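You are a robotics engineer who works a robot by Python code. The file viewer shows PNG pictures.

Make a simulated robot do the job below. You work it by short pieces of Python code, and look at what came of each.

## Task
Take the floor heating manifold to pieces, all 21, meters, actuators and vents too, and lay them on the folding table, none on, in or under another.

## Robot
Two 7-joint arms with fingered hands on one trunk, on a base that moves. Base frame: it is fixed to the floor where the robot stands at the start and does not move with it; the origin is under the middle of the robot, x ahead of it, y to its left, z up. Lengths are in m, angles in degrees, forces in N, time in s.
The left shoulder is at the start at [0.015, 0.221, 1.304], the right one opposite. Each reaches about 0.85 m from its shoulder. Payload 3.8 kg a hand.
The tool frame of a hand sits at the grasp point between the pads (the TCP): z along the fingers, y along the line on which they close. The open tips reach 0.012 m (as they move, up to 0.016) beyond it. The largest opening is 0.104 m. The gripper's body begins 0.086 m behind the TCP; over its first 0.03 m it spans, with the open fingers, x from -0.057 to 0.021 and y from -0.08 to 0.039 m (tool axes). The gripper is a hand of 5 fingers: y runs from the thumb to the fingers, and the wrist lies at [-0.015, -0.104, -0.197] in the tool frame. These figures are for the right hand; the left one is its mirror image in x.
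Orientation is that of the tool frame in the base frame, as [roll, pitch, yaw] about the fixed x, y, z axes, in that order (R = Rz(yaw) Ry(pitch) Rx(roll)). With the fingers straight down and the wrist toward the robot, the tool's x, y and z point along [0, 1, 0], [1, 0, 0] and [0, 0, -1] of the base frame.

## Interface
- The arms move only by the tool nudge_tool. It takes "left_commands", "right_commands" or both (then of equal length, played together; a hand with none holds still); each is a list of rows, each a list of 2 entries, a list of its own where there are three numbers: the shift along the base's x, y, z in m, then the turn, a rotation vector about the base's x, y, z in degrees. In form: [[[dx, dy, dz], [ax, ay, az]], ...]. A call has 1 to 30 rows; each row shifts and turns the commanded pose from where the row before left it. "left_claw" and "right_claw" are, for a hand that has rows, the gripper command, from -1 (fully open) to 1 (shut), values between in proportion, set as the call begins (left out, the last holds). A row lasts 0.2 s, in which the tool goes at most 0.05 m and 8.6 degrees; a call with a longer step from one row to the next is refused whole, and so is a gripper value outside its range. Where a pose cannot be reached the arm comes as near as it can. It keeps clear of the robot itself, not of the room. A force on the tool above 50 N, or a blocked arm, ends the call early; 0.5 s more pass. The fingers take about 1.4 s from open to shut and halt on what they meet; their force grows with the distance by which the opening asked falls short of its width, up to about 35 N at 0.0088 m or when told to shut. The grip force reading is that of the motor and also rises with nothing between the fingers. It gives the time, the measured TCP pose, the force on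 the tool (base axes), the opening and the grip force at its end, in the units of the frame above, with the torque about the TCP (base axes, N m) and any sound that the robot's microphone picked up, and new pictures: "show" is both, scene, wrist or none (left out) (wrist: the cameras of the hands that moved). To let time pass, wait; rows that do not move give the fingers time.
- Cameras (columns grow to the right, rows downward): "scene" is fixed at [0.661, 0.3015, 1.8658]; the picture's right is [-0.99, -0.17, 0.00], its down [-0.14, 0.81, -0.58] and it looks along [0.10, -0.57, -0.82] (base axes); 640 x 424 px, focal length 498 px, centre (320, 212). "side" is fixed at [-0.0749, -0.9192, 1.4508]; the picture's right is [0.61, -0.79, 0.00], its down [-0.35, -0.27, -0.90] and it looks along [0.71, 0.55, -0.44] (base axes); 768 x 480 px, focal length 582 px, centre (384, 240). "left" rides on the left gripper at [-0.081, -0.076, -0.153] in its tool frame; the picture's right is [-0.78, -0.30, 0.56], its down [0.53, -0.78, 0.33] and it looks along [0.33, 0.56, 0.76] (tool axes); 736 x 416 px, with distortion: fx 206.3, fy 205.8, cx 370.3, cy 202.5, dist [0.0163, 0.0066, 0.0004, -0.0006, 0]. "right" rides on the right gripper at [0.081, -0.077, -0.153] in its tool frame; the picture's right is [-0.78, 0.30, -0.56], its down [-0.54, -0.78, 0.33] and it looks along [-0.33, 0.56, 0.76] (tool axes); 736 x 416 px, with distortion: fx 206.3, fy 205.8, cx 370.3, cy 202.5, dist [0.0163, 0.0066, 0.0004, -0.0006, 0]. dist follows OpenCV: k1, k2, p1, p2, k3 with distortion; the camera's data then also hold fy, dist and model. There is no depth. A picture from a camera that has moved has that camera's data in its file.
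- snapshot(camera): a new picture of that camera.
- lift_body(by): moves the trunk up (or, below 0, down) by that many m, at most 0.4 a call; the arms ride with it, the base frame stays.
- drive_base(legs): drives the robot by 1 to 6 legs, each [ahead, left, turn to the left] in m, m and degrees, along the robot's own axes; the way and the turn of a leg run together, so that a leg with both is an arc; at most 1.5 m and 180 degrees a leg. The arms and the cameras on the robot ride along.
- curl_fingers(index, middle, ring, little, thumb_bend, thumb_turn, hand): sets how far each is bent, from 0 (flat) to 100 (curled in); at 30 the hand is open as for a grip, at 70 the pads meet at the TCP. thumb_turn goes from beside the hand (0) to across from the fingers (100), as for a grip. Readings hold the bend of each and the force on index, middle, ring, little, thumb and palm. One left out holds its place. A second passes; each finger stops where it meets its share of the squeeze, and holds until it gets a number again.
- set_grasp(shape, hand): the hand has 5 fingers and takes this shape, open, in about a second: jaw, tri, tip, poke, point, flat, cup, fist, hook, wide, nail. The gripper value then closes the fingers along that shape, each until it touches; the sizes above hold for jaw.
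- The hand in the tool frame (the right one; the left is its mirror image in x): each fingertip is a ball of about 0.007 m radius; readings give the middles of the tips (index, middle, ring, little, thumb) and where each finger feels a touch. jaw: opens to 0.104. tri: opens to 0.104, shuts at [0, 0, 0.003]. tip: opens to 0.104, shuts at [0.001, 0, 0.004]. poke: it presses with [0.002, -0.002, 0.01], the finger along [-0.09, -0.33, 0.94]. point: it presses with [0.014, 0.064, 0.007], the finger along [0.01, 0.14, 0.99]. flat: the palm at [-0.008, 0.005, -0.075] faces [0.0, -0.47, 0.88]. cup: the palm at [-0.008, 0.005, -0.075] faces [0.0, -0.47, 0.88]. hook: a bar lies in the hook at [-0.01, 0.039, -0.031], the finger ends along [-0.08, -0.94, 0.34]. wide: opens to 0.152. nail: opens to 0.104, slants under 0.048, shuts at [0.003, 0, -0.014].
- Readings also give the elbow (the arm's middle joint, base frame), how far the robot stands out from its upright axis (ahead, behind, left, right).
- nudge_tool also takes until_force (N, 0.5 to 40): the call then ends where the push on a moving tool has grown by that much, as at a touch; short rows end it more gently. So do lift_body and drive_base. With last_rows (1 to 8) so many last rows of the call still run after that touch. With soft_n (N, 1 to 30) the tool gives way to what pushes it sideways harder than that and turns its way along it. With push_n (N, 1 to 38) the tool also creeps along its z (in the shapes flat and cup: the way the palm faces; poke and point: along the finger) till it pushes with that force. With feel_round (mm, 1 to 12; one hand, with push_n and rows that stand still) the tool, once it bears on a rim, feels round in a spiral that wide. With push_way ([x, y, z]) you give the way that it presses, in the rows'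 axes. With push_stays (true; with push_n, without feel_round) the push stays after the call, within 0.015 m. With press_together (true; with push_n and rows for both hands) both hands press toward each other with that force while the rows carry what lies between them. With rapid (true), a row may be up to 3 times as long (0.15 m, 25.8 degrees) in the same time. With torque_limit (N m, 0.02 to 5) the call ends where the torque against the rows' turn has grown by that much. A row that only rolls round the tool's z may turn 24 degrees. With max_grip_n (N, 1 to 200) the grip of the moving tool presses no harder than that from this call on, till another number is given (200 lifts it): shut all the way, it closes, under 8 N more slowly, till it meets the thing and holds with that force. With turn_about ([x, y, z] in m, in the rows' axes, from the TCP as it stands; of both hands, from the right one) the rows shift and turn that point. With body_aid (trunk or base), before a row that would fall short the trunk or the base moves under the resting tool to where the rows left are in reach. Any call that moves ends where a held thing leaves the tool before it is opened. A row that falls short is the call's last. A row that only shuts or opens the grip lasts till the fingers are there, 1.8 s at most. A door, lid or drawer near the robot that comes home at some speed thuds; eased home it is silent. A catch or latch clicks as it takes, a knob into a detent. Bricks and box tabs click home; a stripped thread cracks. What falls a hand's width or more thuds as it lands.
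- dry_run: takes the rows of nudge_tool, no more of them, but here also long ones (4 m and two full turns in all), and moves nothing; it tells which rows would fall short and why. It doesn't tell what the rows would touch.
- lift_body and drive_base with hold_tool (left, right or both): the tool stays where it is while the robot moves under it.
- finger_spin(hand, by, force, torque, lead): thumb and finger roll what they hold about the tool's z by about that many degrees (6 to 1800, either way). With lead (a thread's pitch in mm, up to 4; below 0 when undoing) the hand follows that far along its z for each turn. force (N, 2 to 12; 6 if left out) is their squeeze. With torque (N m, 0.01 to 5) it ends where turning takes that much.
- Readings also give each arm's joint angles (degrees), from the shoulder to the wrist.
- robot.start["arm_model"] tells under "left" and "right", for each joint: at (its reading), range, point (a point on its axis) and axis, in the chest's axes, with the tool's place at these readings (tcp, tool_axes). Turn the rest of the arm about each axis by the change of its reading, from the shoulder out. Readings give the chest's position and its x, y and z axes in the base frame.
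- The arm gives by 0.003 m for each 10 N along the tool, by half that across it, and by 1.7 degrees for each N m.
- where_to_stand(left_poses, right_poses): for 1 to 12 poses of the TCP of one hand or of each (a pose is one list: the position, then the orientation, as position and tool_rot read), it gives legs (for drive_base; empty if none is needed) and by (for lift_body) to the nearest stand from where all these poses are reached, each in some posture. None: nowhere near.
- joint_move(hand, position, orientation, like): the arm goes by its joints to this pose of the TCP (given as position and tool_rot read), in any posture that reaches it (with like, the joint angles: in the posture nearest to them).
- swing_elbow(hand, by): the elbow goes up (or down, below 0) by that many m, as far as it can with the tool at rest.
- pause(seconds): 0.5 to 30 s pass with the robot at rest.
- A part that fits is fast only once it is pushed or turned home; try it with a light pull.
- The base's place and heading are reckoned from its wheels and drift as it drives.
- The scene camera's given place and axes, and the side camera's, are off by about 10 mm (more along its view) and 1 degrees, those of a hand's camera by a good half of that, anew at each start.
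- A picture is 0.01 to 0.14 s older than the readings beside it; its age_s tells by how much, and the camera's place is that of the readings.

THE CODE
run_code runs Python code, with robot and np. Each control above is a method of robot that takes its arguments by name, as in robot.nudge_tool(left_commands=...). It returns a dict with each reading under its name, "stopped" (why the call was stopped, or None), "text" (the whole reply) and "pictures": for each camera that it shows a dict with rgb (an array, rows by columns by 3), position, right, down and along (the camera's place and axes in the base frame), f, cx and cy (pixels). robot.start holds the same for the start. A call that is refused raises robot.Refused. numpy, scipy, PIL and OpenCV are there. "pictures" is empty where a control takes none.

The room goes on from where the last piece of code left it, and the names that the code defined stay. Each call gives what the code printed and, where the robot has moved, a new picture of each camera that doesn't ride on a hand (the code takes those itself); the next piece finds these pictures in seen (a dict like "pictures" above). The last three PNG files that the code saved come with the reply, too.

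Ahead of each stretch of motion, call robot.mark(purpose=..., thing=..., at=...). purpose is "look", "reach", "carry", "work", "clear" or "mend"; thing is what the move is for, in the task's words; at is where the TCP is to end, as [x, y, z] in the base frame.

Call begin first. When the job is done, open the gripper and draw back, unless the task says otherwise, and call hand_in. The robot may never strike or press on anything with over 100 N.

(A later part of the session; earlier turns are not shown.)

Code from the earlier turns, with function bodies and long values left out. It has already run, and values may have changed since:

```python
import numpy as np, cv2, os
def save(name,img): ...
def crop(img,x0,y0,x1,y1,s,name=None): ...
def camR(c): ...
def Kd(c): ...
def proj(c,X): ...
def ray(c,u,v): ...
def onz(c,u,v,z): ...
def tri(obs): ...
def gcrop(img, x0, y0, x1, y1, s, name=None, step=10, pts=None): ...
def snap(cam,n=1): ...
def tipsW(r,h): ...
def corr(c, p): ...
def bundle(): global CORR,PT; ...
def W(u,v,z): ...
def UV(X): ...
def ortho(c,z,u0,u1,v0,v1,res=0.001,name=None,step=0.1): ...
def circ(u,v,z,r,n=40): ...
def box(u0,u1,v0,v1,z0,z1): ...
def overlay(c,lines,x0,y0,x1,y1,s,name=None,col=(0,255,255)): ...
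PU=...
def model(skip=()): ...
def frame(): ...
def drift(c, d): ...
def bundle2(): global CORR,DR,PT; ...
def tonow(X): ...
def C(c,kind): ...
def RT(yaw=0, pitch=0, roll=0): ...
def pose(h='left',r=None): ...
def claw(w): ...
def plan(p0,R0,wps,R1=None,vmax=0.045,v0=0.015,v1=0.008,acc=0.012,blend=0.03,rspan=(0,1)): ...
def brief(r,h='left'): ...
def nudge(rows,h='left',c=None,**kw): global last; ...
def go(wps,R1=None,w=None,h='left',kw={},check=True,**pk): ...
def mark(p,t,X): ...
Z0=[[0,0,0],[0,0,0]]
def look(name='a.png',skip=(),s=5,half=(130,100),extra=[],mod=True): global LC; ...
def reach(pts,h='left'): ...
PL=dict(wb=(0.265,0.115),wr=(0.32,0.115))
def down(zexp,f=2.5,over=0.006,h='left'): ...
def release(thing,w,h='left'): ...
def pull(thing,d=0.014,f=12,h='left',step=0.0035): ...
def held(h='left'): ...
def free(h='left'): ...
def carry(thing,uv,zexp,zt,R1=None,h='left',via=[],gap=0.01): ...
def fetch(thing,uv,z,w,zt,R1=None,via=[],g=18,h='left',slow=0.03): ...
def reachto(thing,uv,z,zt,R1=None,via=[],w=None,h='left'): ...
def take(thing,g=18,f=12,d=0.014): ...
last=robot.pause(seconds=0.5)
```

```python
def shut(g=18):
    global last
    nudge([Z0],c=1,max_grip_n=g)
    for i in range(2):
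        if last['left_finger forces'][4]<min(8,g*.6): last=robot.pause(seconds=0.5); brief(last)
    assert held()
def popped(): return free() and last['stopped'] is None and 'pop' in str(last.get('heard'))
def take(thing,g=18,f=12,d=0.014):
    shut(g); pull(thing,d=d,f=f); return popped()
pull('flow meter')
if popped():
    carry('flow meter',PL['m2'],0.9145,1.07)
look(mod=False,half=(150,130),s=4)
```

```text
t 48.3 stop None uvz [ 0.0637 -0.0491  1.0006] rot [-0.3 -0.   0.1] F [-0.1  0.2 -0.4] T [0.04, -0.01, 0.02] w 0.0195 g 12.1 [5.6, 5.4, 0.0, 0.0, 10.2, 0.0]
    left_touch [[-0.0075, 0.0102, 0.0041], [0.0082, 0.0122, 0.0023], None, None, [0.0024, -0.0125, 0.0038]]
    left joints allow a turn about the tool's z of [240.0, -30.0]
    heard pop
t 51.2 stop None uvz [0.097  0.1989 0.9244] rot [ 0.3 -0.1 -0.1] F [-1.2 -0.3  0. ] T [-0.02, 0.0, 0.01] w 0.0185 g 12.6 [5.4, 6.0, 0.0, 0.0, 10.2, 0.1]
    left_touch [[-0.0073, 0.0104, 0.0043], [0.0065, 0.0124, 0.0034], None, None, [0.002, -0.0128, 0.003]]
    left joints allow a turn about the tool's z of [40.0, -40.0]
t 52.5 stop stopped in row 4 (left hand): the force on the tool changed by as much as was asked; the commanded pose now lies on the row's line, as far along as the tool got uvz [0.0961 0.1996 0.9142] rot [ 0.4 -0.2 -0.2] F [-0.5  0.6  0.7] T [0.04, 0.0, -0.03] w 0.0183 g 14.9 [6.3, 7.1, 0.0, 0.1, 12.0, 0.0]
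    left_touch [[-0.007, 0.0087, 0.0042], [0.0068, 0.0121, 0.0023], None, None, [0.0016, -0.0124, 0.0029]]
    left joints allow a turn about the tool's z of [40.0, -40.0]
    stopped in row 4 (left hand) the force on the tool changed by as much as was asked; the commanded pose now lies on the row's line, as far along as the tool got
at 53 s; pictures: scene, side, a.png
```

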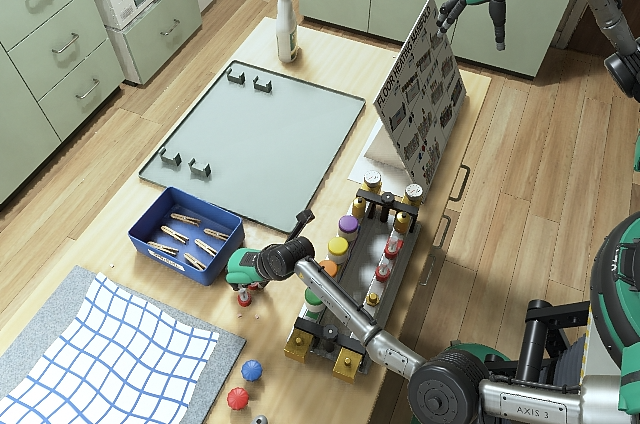

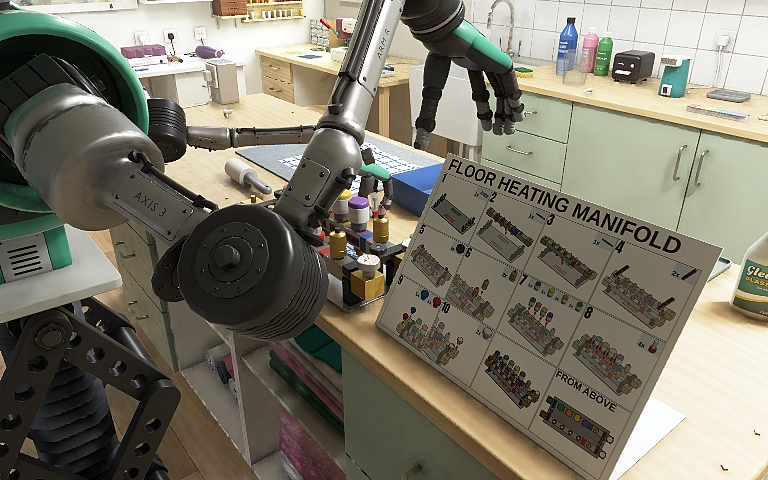

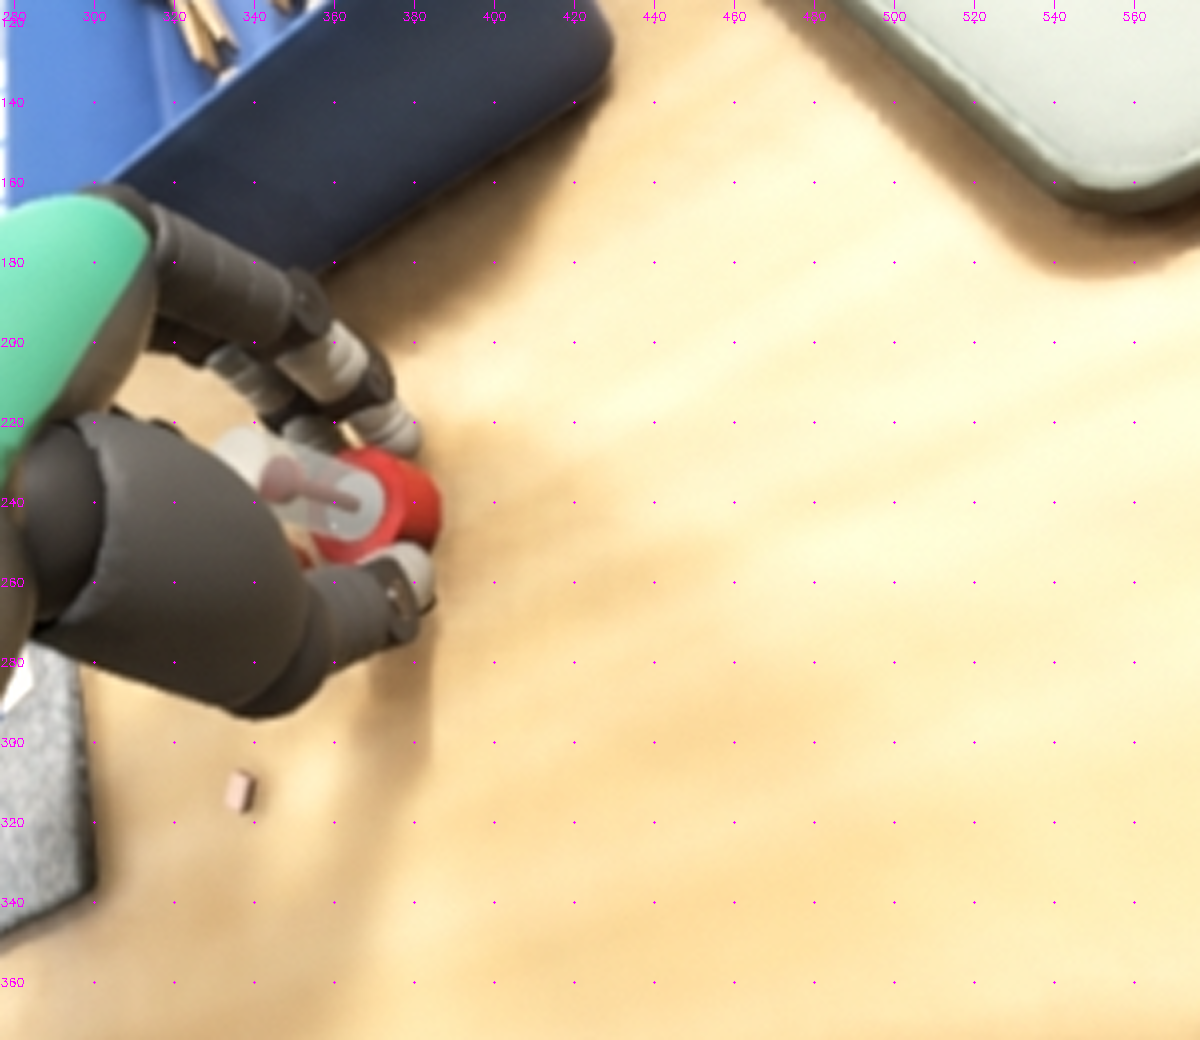

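```python
S=C(snap('scene',3),'scene'); D=C(snap('side',3),'side')
def meter(u,v): return [circ(u,v,0.902,.0135),circ(u,v,0.919,.0135),circ(u,v,0.957,.008)]
a=overlay(S,meter(0.138,0.2),215,240,285,325,10); b=overlay(D,meter(0.138,0.2)+meter(0.096,0.1995),335,150,405,235,10)
save('a.png',np.hstack([a,b])); print(last['left_fingertips'])
a=gcrop(D['rgb'],335,150,405,235,12,'b.png')
```

```text
[[-0.0085, 0.0136, 0.0039], [0.0073, 0.016, 0.0028], [0.0252, -0.0036, -0.0665], [0.0371, -0.006, -0.0713], [0.0012, -0.0179, 0.0032]]
at 53 s; pictures: a.png, b.png
```

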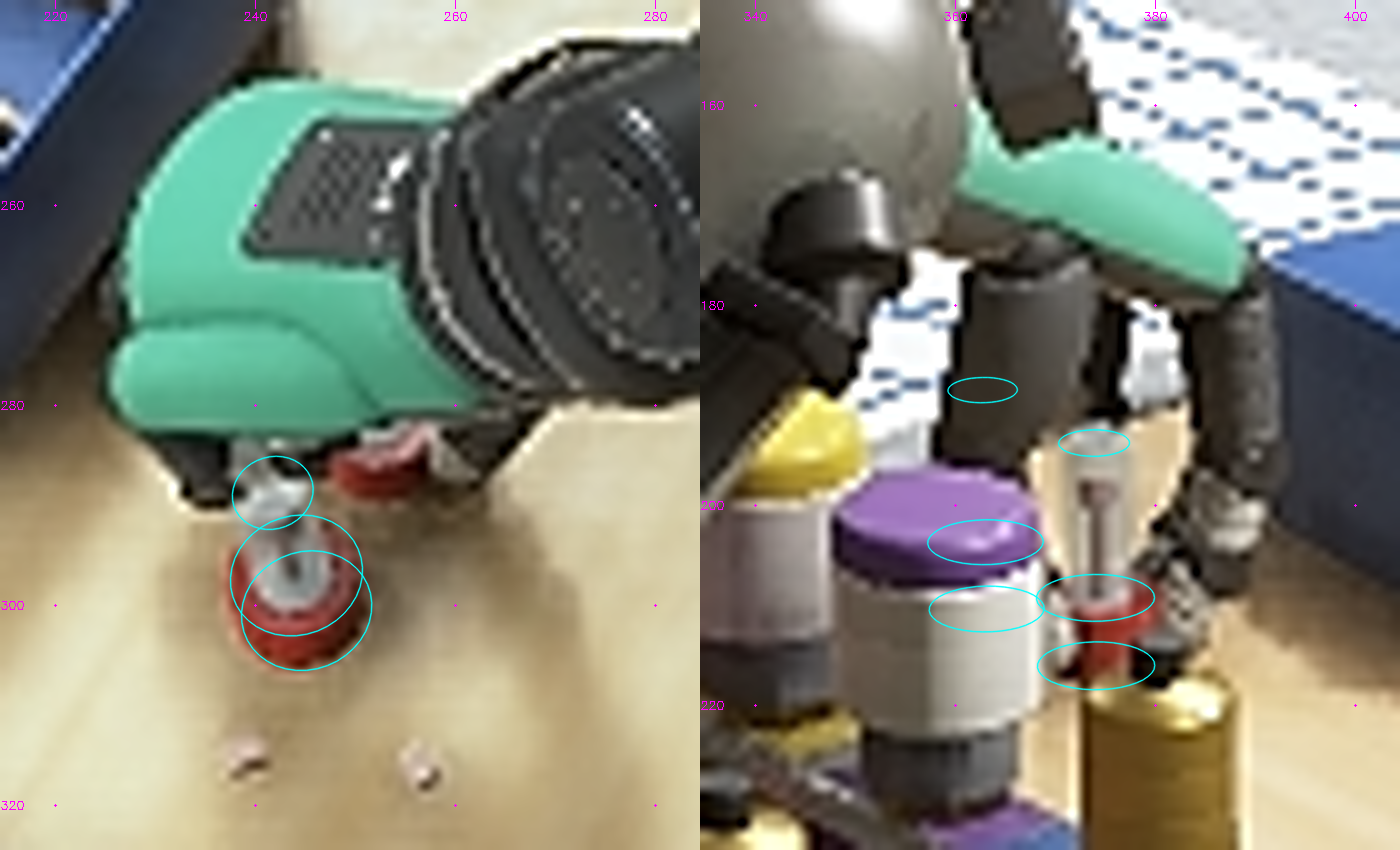

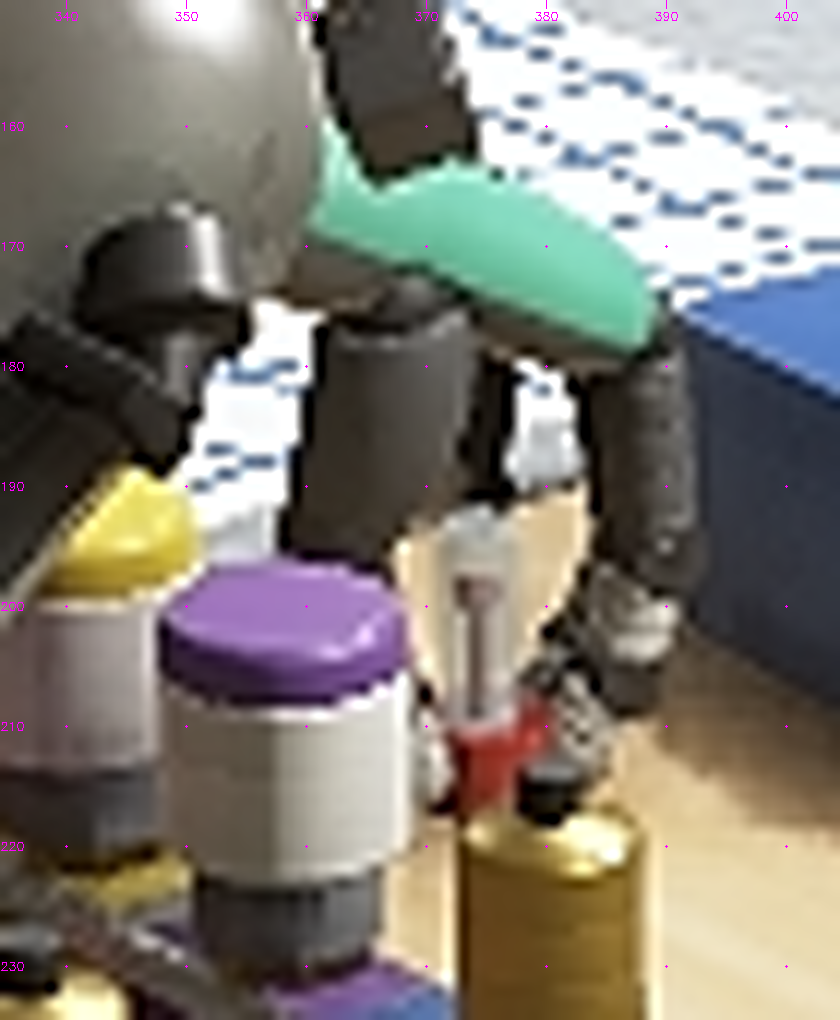

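```python
release('flow meter',0.04)
reachto('flow meter',PU['m3'],0.9865,1.07)
if take('flow meter'):
    carry('flow meter',PL['m3'],0.9145,1.07)
look(mod=False,half=(150,130),s=4)
```

```text
t 54.2 stop None uvz [0.0968 0.2005 0.9182] rot [ 0.5 -0.3 -0.1] F [ 0.7 -0.6  2.6] T [0.14, -0.07, 0.07] w 0.0397 g 0.0 [0.1, 0.0, 0.0, 3.8, 0.0, 0.0]
    left_mean force [-0.25, -0.08, 1.04]
    left_touch [None, None, None, [0.0391, 0.0025, -0.0406], None]
    right_mean force [-0.22, 0.0, -0.05]
    left joints allow a turn about the tool's z of [40.0, -40.0]
t 57.5 stop None uvz [ 0.0091 -0.0492  0.9848] rot [-0.1  0.3  0.1] F [-0.1  0.9  0. ] T [0.02, 0.0, -0.01] w 0.0398 g 0.1 [0.0, 0.1, 0.1, 0.0, 0.0, 0.0]
    left joints allow a turn about the tool's z of [230.0, -30.0]
t 58.8 stop None uvz [ 0.0087 -0.0492  0.9848] rot [-0.2  0.4  0.1] F [-0.4  0.2  0.2] T [-0.02, 0.01, 0.02] w 0.0201 g 17.9 [5.8, 6.2, 0.1, 0.0, 10.9, 0.0]
    left_mean force [0.02, -0.19, 0.2]
    left_touch [[-0.0068, 0.0105, 0.0043], [0.0071, 0.0121, 0.0041], None, None, [0.0007, -0.0138, 0.0032]]
    right_mean force [0.06, 0.14, 0.21]
    left joints allow a turn about the tool's z of [230.0, -30.0]
t 60.0 stop None uvz [ 0.0087 -0.0491  0.9972] rot [-0.2  0.4  0.1] F [ 0.1  1.3 -1.2] T [-0.01, 0.04, 0.01] w 0.0188 g 12.5 [5.2, 6.7, 0.0, 0.0, 10.9, 0.0]
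    left_touch [[-0.0075, 0.0095, 0.0039], [0.0065, 0.0124, 0.004], None, None, [0.002, -0.0131, 0.0022]]
    left joints allow a turn about the tool's z of [230.0, -30.0]
    heard pop
t 63.0 stop None uvz [0.0535 0.1995 0.9247] rot [ 0.1  0.2 -0.2] F [-0.4  1.7  0.7] T [0.02, -0.02, 0.0] w 0.0188 g 12.6 [5.7, 6.8, 0.1, 0.1, 11.0, 0.0]
    left_touch [[-0.0067, 0.0097, 0.0041], [0.0066, 0.0123, 0.0036], None, None, [0.0008, -0.0128, 0.0033]]
    left joints allow a turn about the tool's z of [40.0, -30.0]
t 64.6 stop stopped in row 5 (left hand): the force on the tool changed by as much as was asked; the commanded pose now lies on the row's line, as far along as the tool got uvz [0.0525 0.2006 0.9143] rot [ 0.1 -0.  -0.1] F [ 0.9 -0.4 -0.5] T [0.01, -0.03, 0.04] w 0.019 g 14.7 [6.7, 7.6, 0.1, 0.1, 12.6, 0.1]
    left_touch [[-0.0077, 0.0099, 0.0037], [0.0083, 0.0119, 0.0043], None, None, [0.0017, -0.013, 0.0037]]
    left joints allow a turn about the tool's z of [40.0, -20.0]
    stopped in row 5 (left hand) the force on the tool changed by as much as was asked; the commanded pose now lies on the row's line, as far along as the tool got
at 65 s; pictures: scene, side, a.png
```

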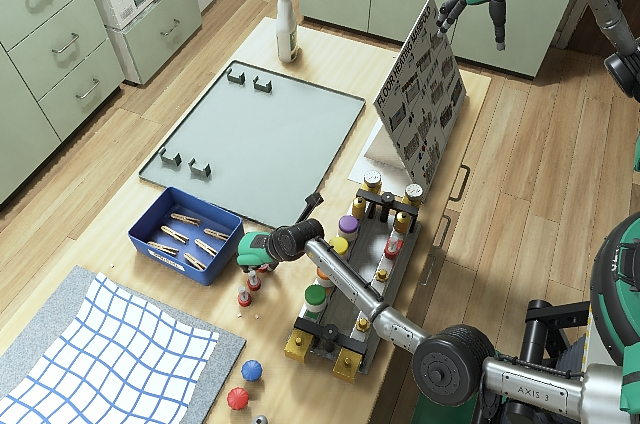

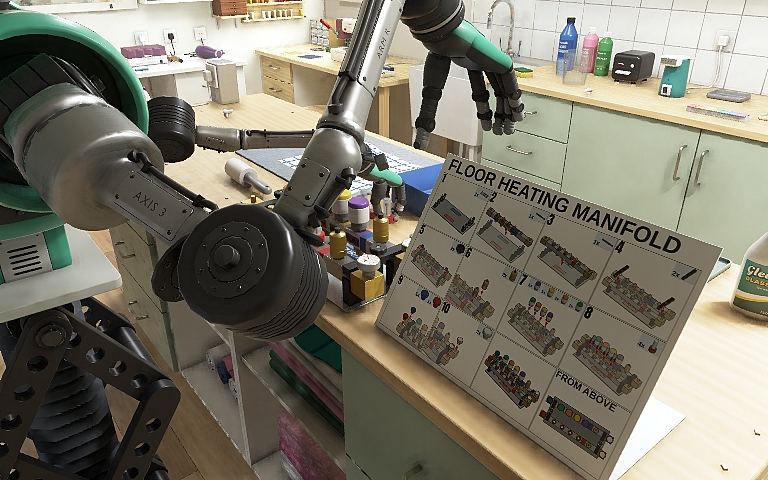

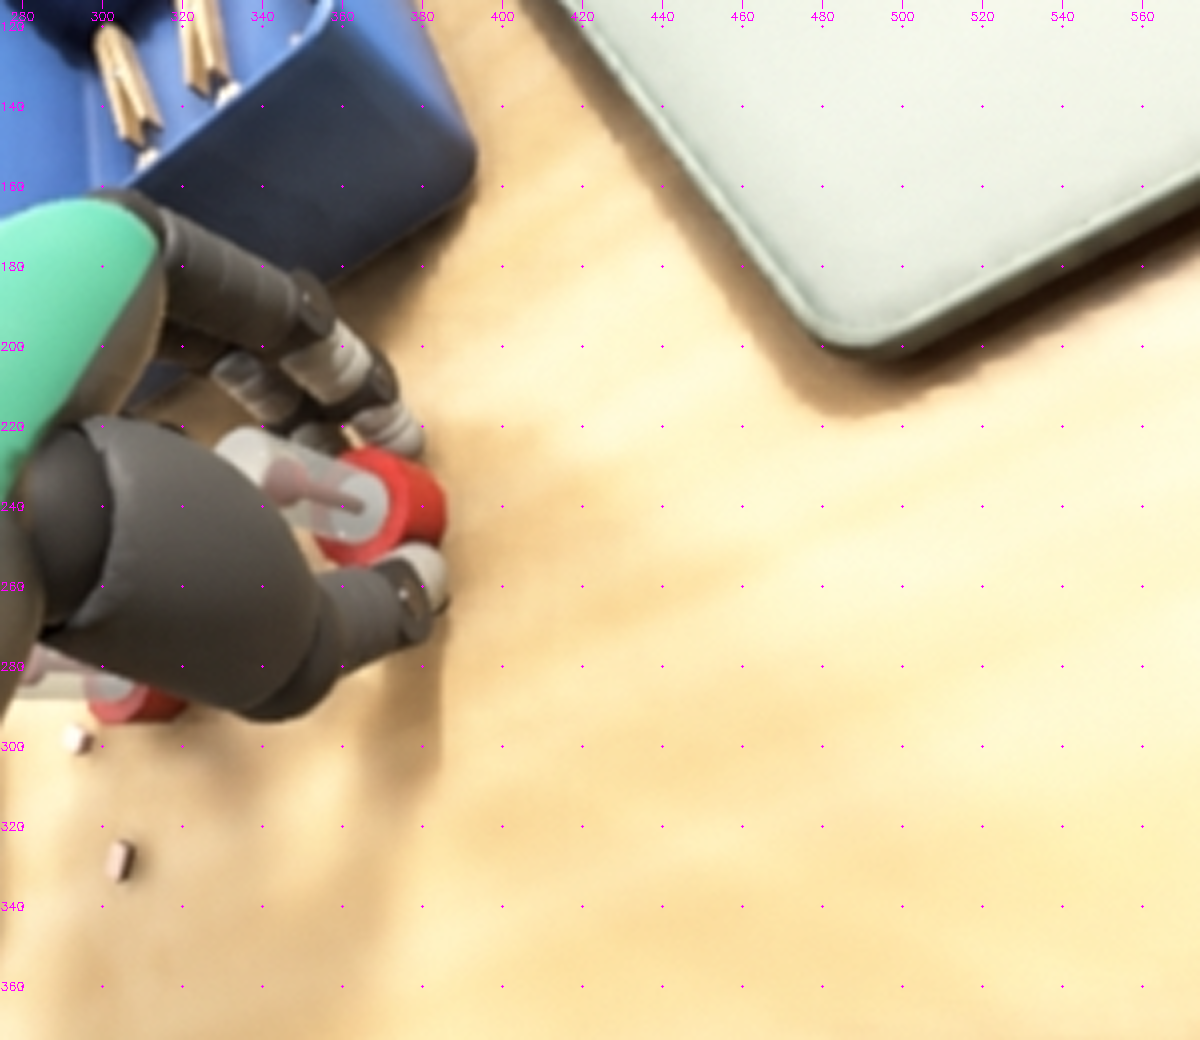

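```python
def release3(thing,b):
    global last
    p,_=pose(); mark('clear',thing,p+[0,0,0.04])
    last=robot.curl_fingers(index=b,middle=b,thumb_bend=b,hand='left'); brief(last); print(last['left_fingertips'],last['left_bend'])
release3('flow meter',53)
assert last['left_gripper_width']>0.036 and max(last['left_finger forces'])<0.6
reachto('flow meter',PU['m4'],0.987,1.07)
PL['m4']=(0.005,0.199)
if take('flow meter'):
    carry('flow meter',PL['m4'],0.915,1.07)
look(mod=False,half=(150,130),s=4)
```

```text
t 65.6 stop None uvz [0.0524 0.2006 0.9146] rot [ 0.1 -0.  -0.1] F [ 0.6 -0.2  0.2] T [0.03, -0.02, -0.03] w 0.0451 g 0.0 [0.0, 0.0, 0.0, 0.0, 0.0, 0.1]
    left_mean force [0.14, 0.29, -0.1]
    right_mean force [0.02, 0.25, 0.09]
[[-0.0065, 0.0297, 0.0035], [0.0098, 0.0294, 0.0041], [0.025, -0.0042, -0.0653], [0.036, -0.0057, -0.0712], [0.0034, -0.0312, 0.0034]] [54.0, 53.0, 100.0, 100.0, 52.0, 100.0]
t 69.1 stop None uvz [-0.0469 -0.0492  0.9866] rot [ 0.2 -0.1 -0. ] F [ 1.  -0.5 -0.7] T [0.0, 0.02, 0.0] w 0.0446 g 0.1 [0.0, 0.0, 0.0, 0.0, 0.0, 0.0]
    left joints allow a turn about the tool's z of [230.0, -30.0]
t 69.7 stop None uvz [-0.0468 -0.0491  0.9867] rot [ 0.2 -0.1 -0. ] F [-0.  -0.2 -0.1] T [-0.01, 0.01, -0.03] w 0.0378 g 0.1 [0.0, 0.0, 0.1, 0.0, 0.1, 0.0]
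    left_mean force [-0.19, 0.0, 0.09]
    right_mean force [-0.03, 0.02, -0.18]
    left joints allow a turn about the tool's z of [230.0, -30.0]
t 70.2 stop None uvz [-0.0468 -0.0493  0.9868] rot [ 0.2 -0.1 -0. ] F [ 0.  -0.3  0.1] T [0.0, 0.02, 0.04] w 0.0269 g 0.1 [0.1, 0.4, 0.0, 0.1, 0.8, 0.0]
    left_mean force [-0.44, 0.12, 0.01]
    left_touch [None, None, None, None, [-0.0001, -0.0138, 0.0027]]
    right_mean force [-0.18, -0.13, -0.09]
t 70.7 stop None uvz [-0.0468 -0.0487  0.987 ] rot [ 0.2 -0.1 -0. ] F [0.1 1.6 0.9] T [0.01, -0.02, 0.0] w 0.023 g 5.5 [1.0, 0.0, 0.1, 0.1, 0.1, 0.0]
    left_mean force [-0.02, -0.24, 0.32]
    left_touch [[-0.0073, 0.0111, 0.0056], None, None, None, None]
    right_mean force [-0.29, -0.09, 0.24]
Traceback (most recent call last):
  File "code30", line 10, in <module>
    if take('flow meter'):
       ~~~~^^^^^^^^^^^^^^
  File "code27", line 10, in take
    shut(g); pull(thing,d=d,f=f); return popped()
    ~~~~^^^
  File "code27", line 7, in shut
    assert held()
           ~~~~^^
AssertionError
at 71 s; pictures: scene, side
```

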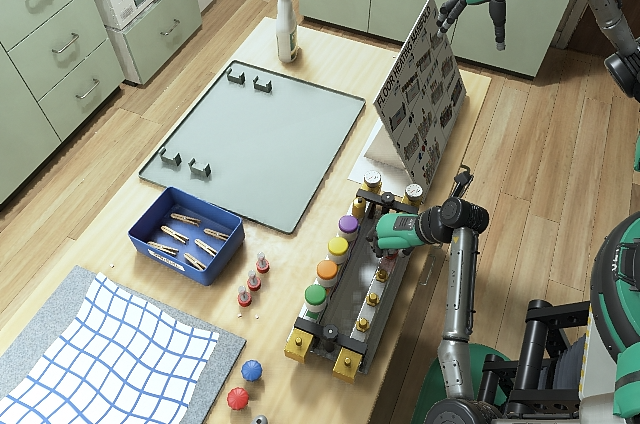

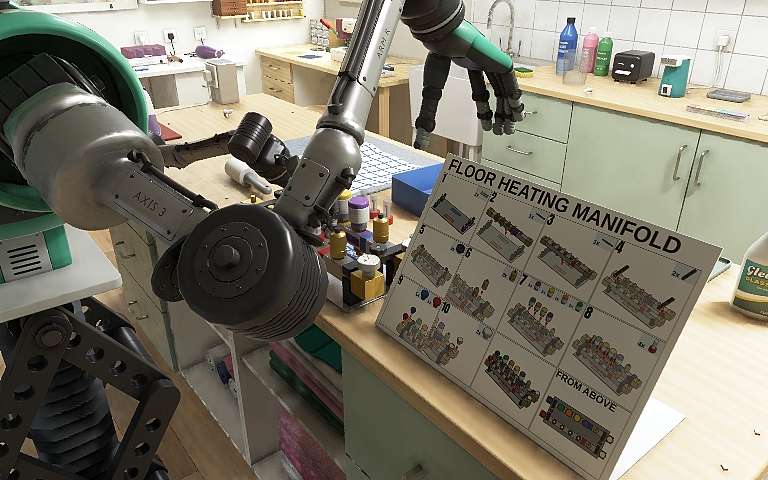

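```python
def waitgrip(g=18):
    global last
    for i in range(4):
        if last['left_finger forces'][4]<min(8,g*.6): last=robot.pause(seconds=0.5); brief(last)
    assert held()
def shut(g=18):
    nudge([Z0],c=1,max_grip_n=g); waitgrip(g)
waitgrip()
pull('flow meter')
if popped():
    carry('flow meter',PL['m4'],0.915,1.07)
look(mod=False,half=(150,130),s=4)
```

```text
t 71.2 stop None uvz [-0.0469 -0.0493  0.9866] rot [ 0.2 -0.1 -0. ] F [-0.2  0.7 -0.3] T [0.01, -0.01, 0.04] w 0.0222 g 12.9 [3.9, 4.3, 0.0, 0.0, 8.0, 0.0]
    left_mean force [-0.31, -0.18, -0.15]
    left_touch [[-0.0066, 0.011, 0.0038], [0.0067, 0.0113, 0.0036], None, None, [-0.0001, -0.0132, 0.0032]]
    right_mean force [0.27, 0.14, 0.22]
t 72.4 stop None uvz [-0.0461 -0.0488  1.0016] rot [ 0.1 -0.1 -0. ] F [-1.   0.4 -0.4] T [0.02, -0.03, -0.01] w 0.0193 g 17.9 [8.1, 9.2, 0.0, 0.0, 15.2, 0.0]
    left_touch [[-0.0067, 0.0108, 0.0042], [0.0072, 0.0122, 0.0027], None, None, [0.0021, -0.0144, 0.0027]]
    left joints allow a turn about the tool's z of [230.0, -30.0]
    heard pop
t 75.3 stop None uvz [0.006  0.1996 0.9249] rot [ 0.2 -0.1 -0. ] F [-0.   0.7  0.4] T [0.01, 0.03, -0.03] w 0.0188 g 17.7 [8.0, 8.9, 0.0, 0.0, 14.8, 0.1]
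    left_touch [[-0.0071, 0.0108, 0.0036], [0.0064, 0.0111, 0.0031], None, None, [0.001, -0.0143, 0.0028]]
    left joints allow a turn about the tool's z of [30.0, -10.0]
t 76.7 stop stopped in row 4 (left hand): the force on the tool changed by as much as was asked; the commanded pose now lies on the row's line, as far along as the tool got uvz [0.0035 0.1986 0.9146] rot [ 0.2 -0.1 -0. ] F [1.2 0.7 2.5] T [0.01, -0.03, 0.0] w 0.0186 g 17.6 [6.5, 8.9, 0.1, 0.1, 15.3, 0.1]
    left_touch [[-0.0071, 0.0112, 0.0038], [0.0084, 0.0111, 0.0042], None, None, [0.0011, -0.014, 0.0035]]
    left joints allow a turn about the tool's z of [30.0, -10.0]
    stopped in row 4 (left hand) the force on the tool changed by as much as was asked; the commanded pose now lies on the row's line, as far along as the tool got
at 77 s; pictures: scene, side, a.png
```

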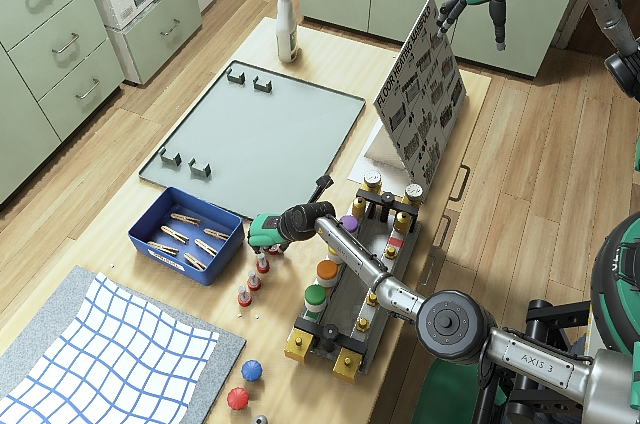

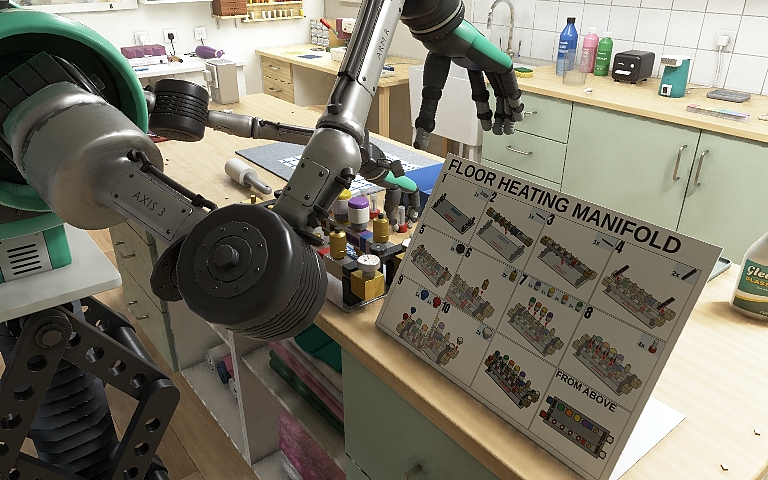

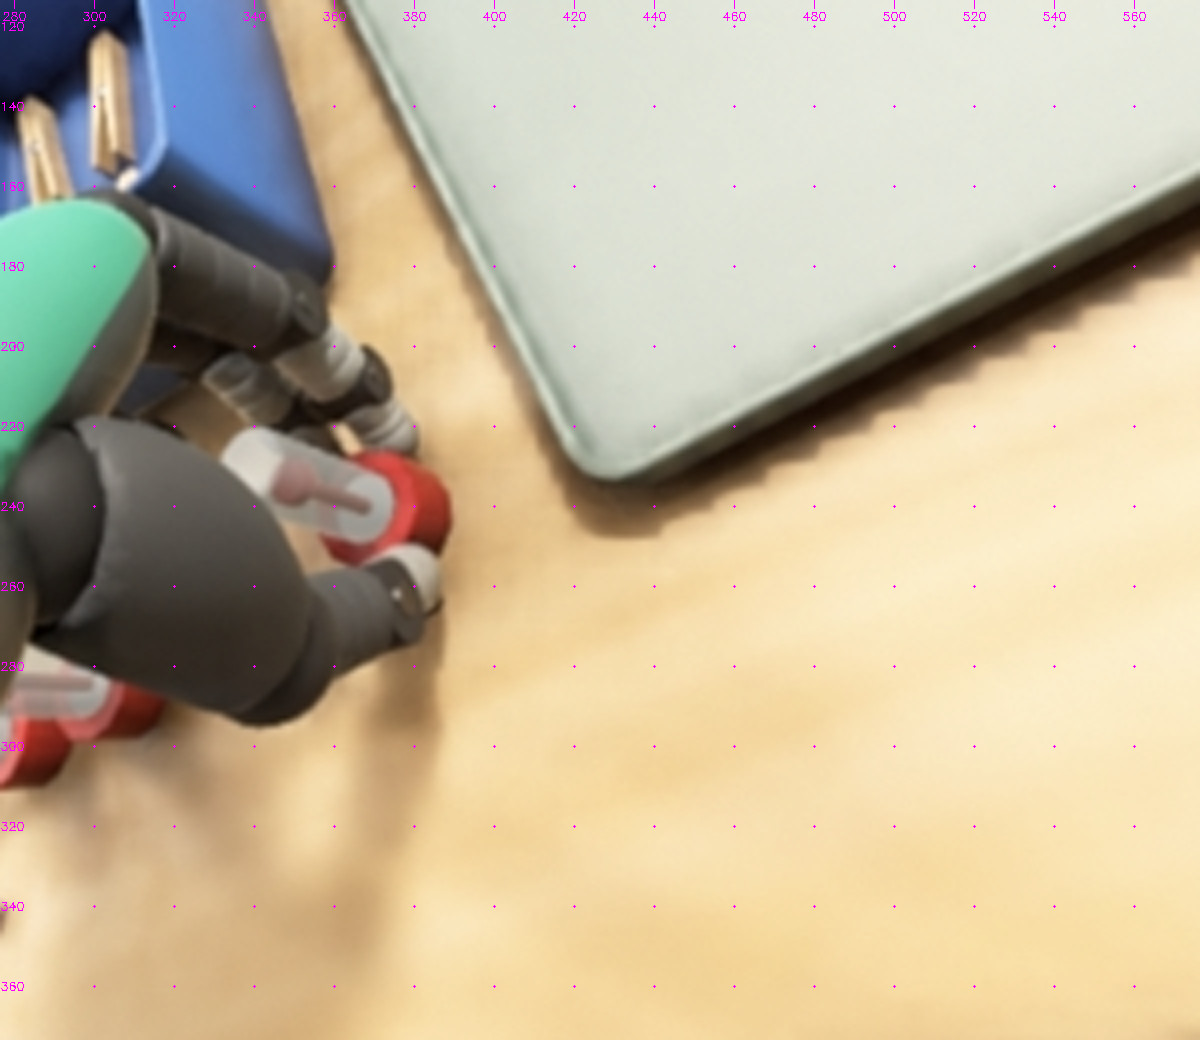

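```python
release3('flow meter',49)
assert last['left_gripper_width']>0.036 and max(last['left_finger forces'])<0.6
p,_=pose(); mark('reach','green actuator',W(*PU['ag'],1.016))
go([np.r_[p[:2],1.065],W(*PU['ag'],1.068),W(*PU['ag'],1.016)],RT(),blend=0.025,acc=0.009,v0=0.012,v1=0.005)
look(skip=('wb','wr','m1','m2','m3','m4'),half=(150,130),s=4,name='b.png')
nudge([Z0]*6,c=1,max_grip_n=18); waitgrip()
pull('green actuator')
look(skip=('wb','wr','m1','m2','m3','m4'),half=(150,130),s=4)
```

```text
t 77.9 stop None uvz [0.0057 0.1989 0.9153] rot [ 0.2 -0.1 -0. ] F [0.7 0.1 0.2] T [0.0, -0.02, 0.04] w 0.0532 g 0.0 [0.0, 0.1, 0.0, 0.0, 0.1, 0.0]
    left_mean force [-0.02, -0.12, 0.39]
    right_mean force [-0.03, -0.14, -0.3]
[[-0.0115, 0.034, 0.0045], [0.0088, 0.0342, 0.0032], [0.0249, -0.0036, -0.0647], [0.0365, -0.0058, -0.0705], [0.004, -0.0337, 0.0023]] [50.0, 49.0, 100.0, 100.0, 50.0, 100.0]
t 80.7 stop None uvz [0.1214 0.0469 1.0143] rot [-0.4  0.2  0.1] F [-0.1  0.   0.6] T [0.03, 0.0, 0.01] w 0.0542 g 0.1 [0.1, 0.1, 0.0, 0.0, 0.0, 0.0]
    left joints allow a turn about the tool's z of [170.0, -130.0]
t 82.4 stop None uvz [0.1208 0.0473 1.0145] rot [-0.3  0.1  0.1] F [-0.7  0.2  0.7] T [0.0, -0.01, 0.0] w 0.0336 g 17.9 [7.1, 8.3, 0.0, 0.0, 15.2, 0.0]
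    left_mean force [0.24, -0.11, 0.24]
    left_touch [[-0.0072, 0.018, 0.004], [0.0088, 0.0192, 0.004], None, None, [0.0009, -0.0192, 0.003]]
    right_mean force [0.01, 0.04, 0.19]
    left joints allow a turn about the tool's z of [170.0, -130.0]
t 83.6 stop None uvz [0.1194 0.0472 1.0278] rot [-0.4  0.1  0.1] F [-0.1 -0.1 -0.5] T [0.0, -0.01, 0.0] w 0.0315 g 17.9 [7.7, 8.4, 0.0, 0.2, 16.0, 0.0]
    left_touch [[-0.0067, 0.018, 0.0033], [0.008, 0.018, 0.0046], None, None, [0.0005, -0.0198, 0.0027]]
    left joints allow a turn about the tool's z of [190.0, -130.0]
    heard pop
at 84 s; pictures: scene, side, b.png, a.png
```

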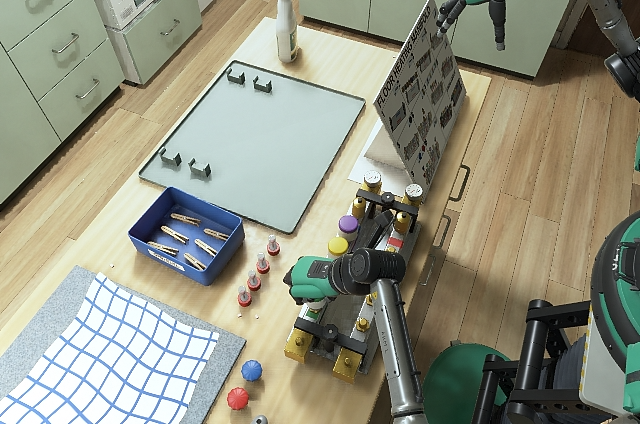

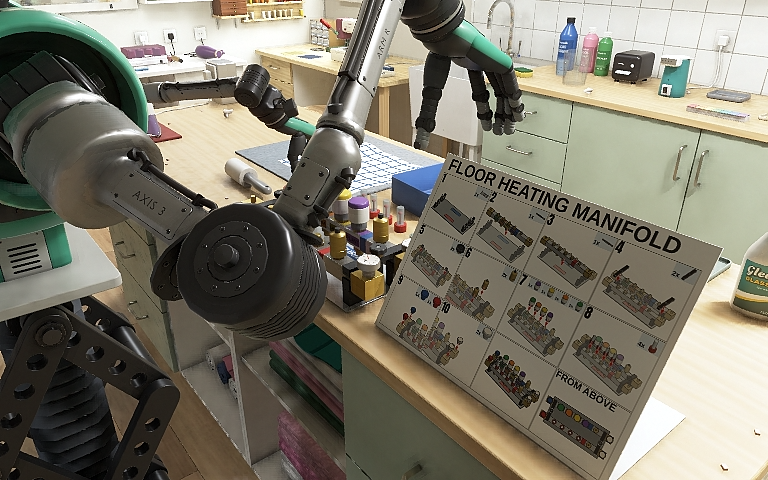

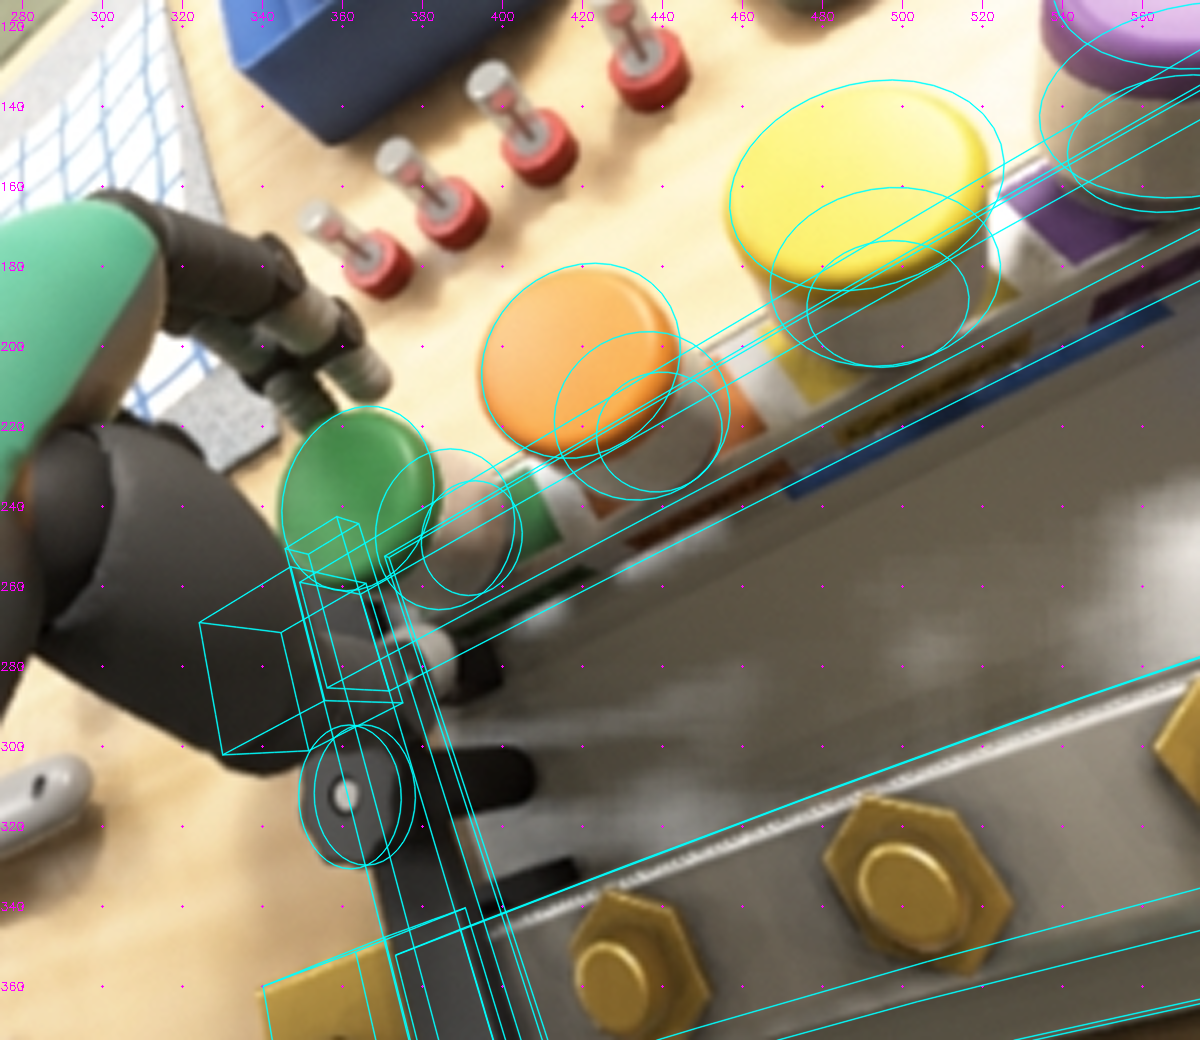

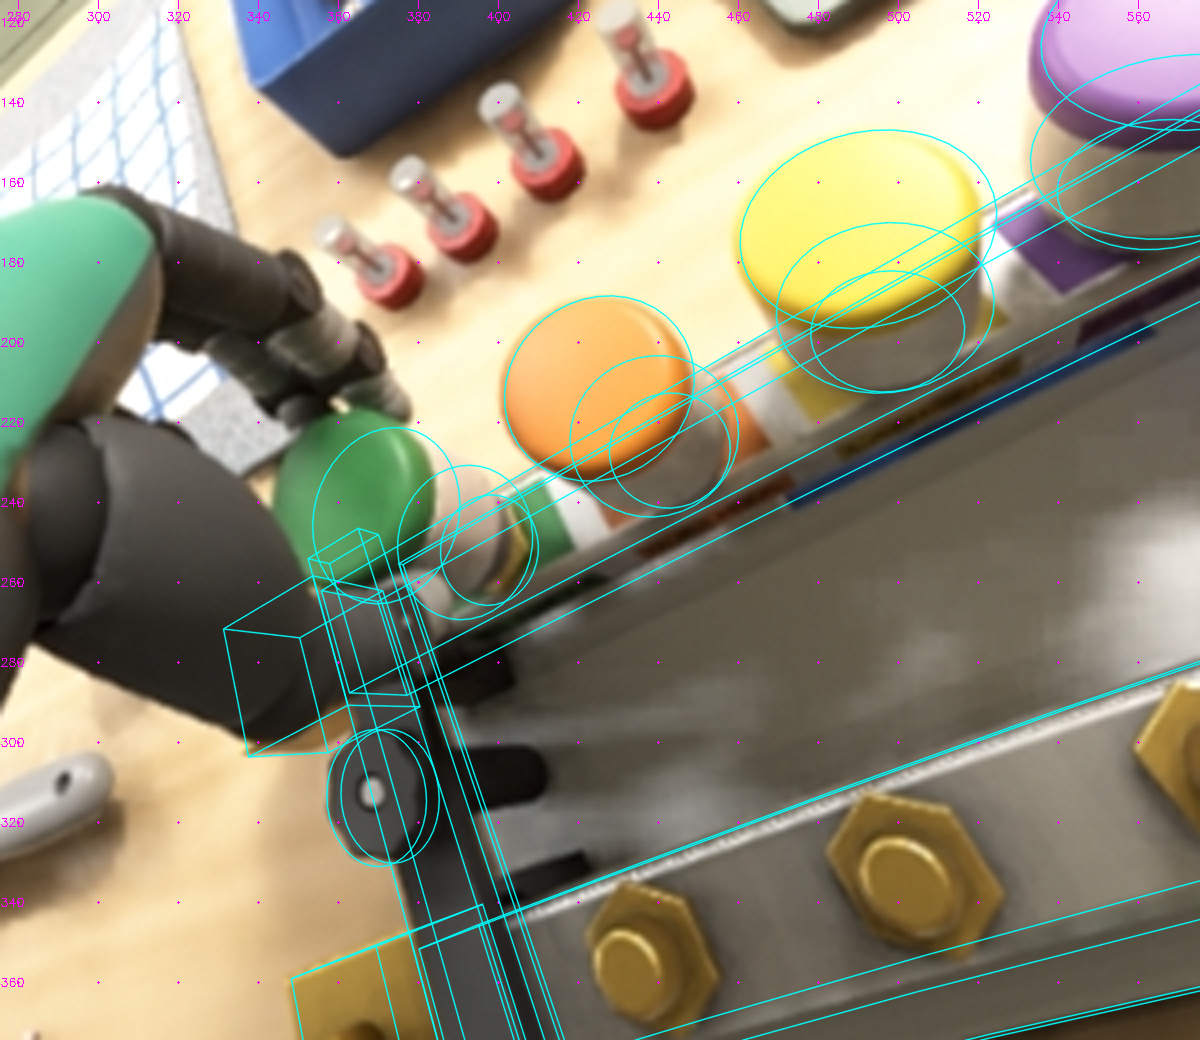

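```python
PL.update(ag=(0.185,0.135),ao=(0.13,0.135),ay=(0.075,0.135),ap=(0.02,0.135))
carry('green actuator',PL['ag'],0.9425,1.06)
look(mod=False,half=(150,130),s=4)
```

```text
t 86.3 stop None uvz [0.1854 0.1368 0.9543] rot [ 0.2  0.1 -0. ] F [-0.6  0.5 -0.7] T [-0.02, 0.01, 0.01] w 0.0313 g 18.4 [7.5, 9.2, 0.0, 0.0, 16.3, 0.0]
    left_touch [[-0.0072, 0.0179, 0.0041], [0.0076, 0.0199, 0.0049], None, None, [0.001, -0.0192, 0.0026]]
    left joints allow a turn about the tool's z of [80.0, -90.0]
t 87.9 stop stopped in row 5 (left hand): the force on the tool changed by as much as was asked; the commanded pose now lies on the row's line, as far along as the tool got uvz [0.1846 0.1356 0.9415] rot [ 0.2  0.1 -0. ] F [-0.3  0.5  0.1] T [-0.02, 0.0, 0.01] w 0.0312 g 18.3 [7.8, 9.4, 0.0, 0.0, 16.5, 0.1]
    left_touch [[-0.0074, 0.0189, 0.0036], [0.0073, 0.0188, 0.0038], None, None, [0.0019, -0.0199, 0.0024]]
    left joints allow a turn about the tool's z of [80.0, -90.0]
    stopped in row 5 (left hand) the force on the tool changed by as much as was asked; the commanded pose now lies on the row's line, as far along as the tool got
at 88 s; pictures: scene, side, a.png
```

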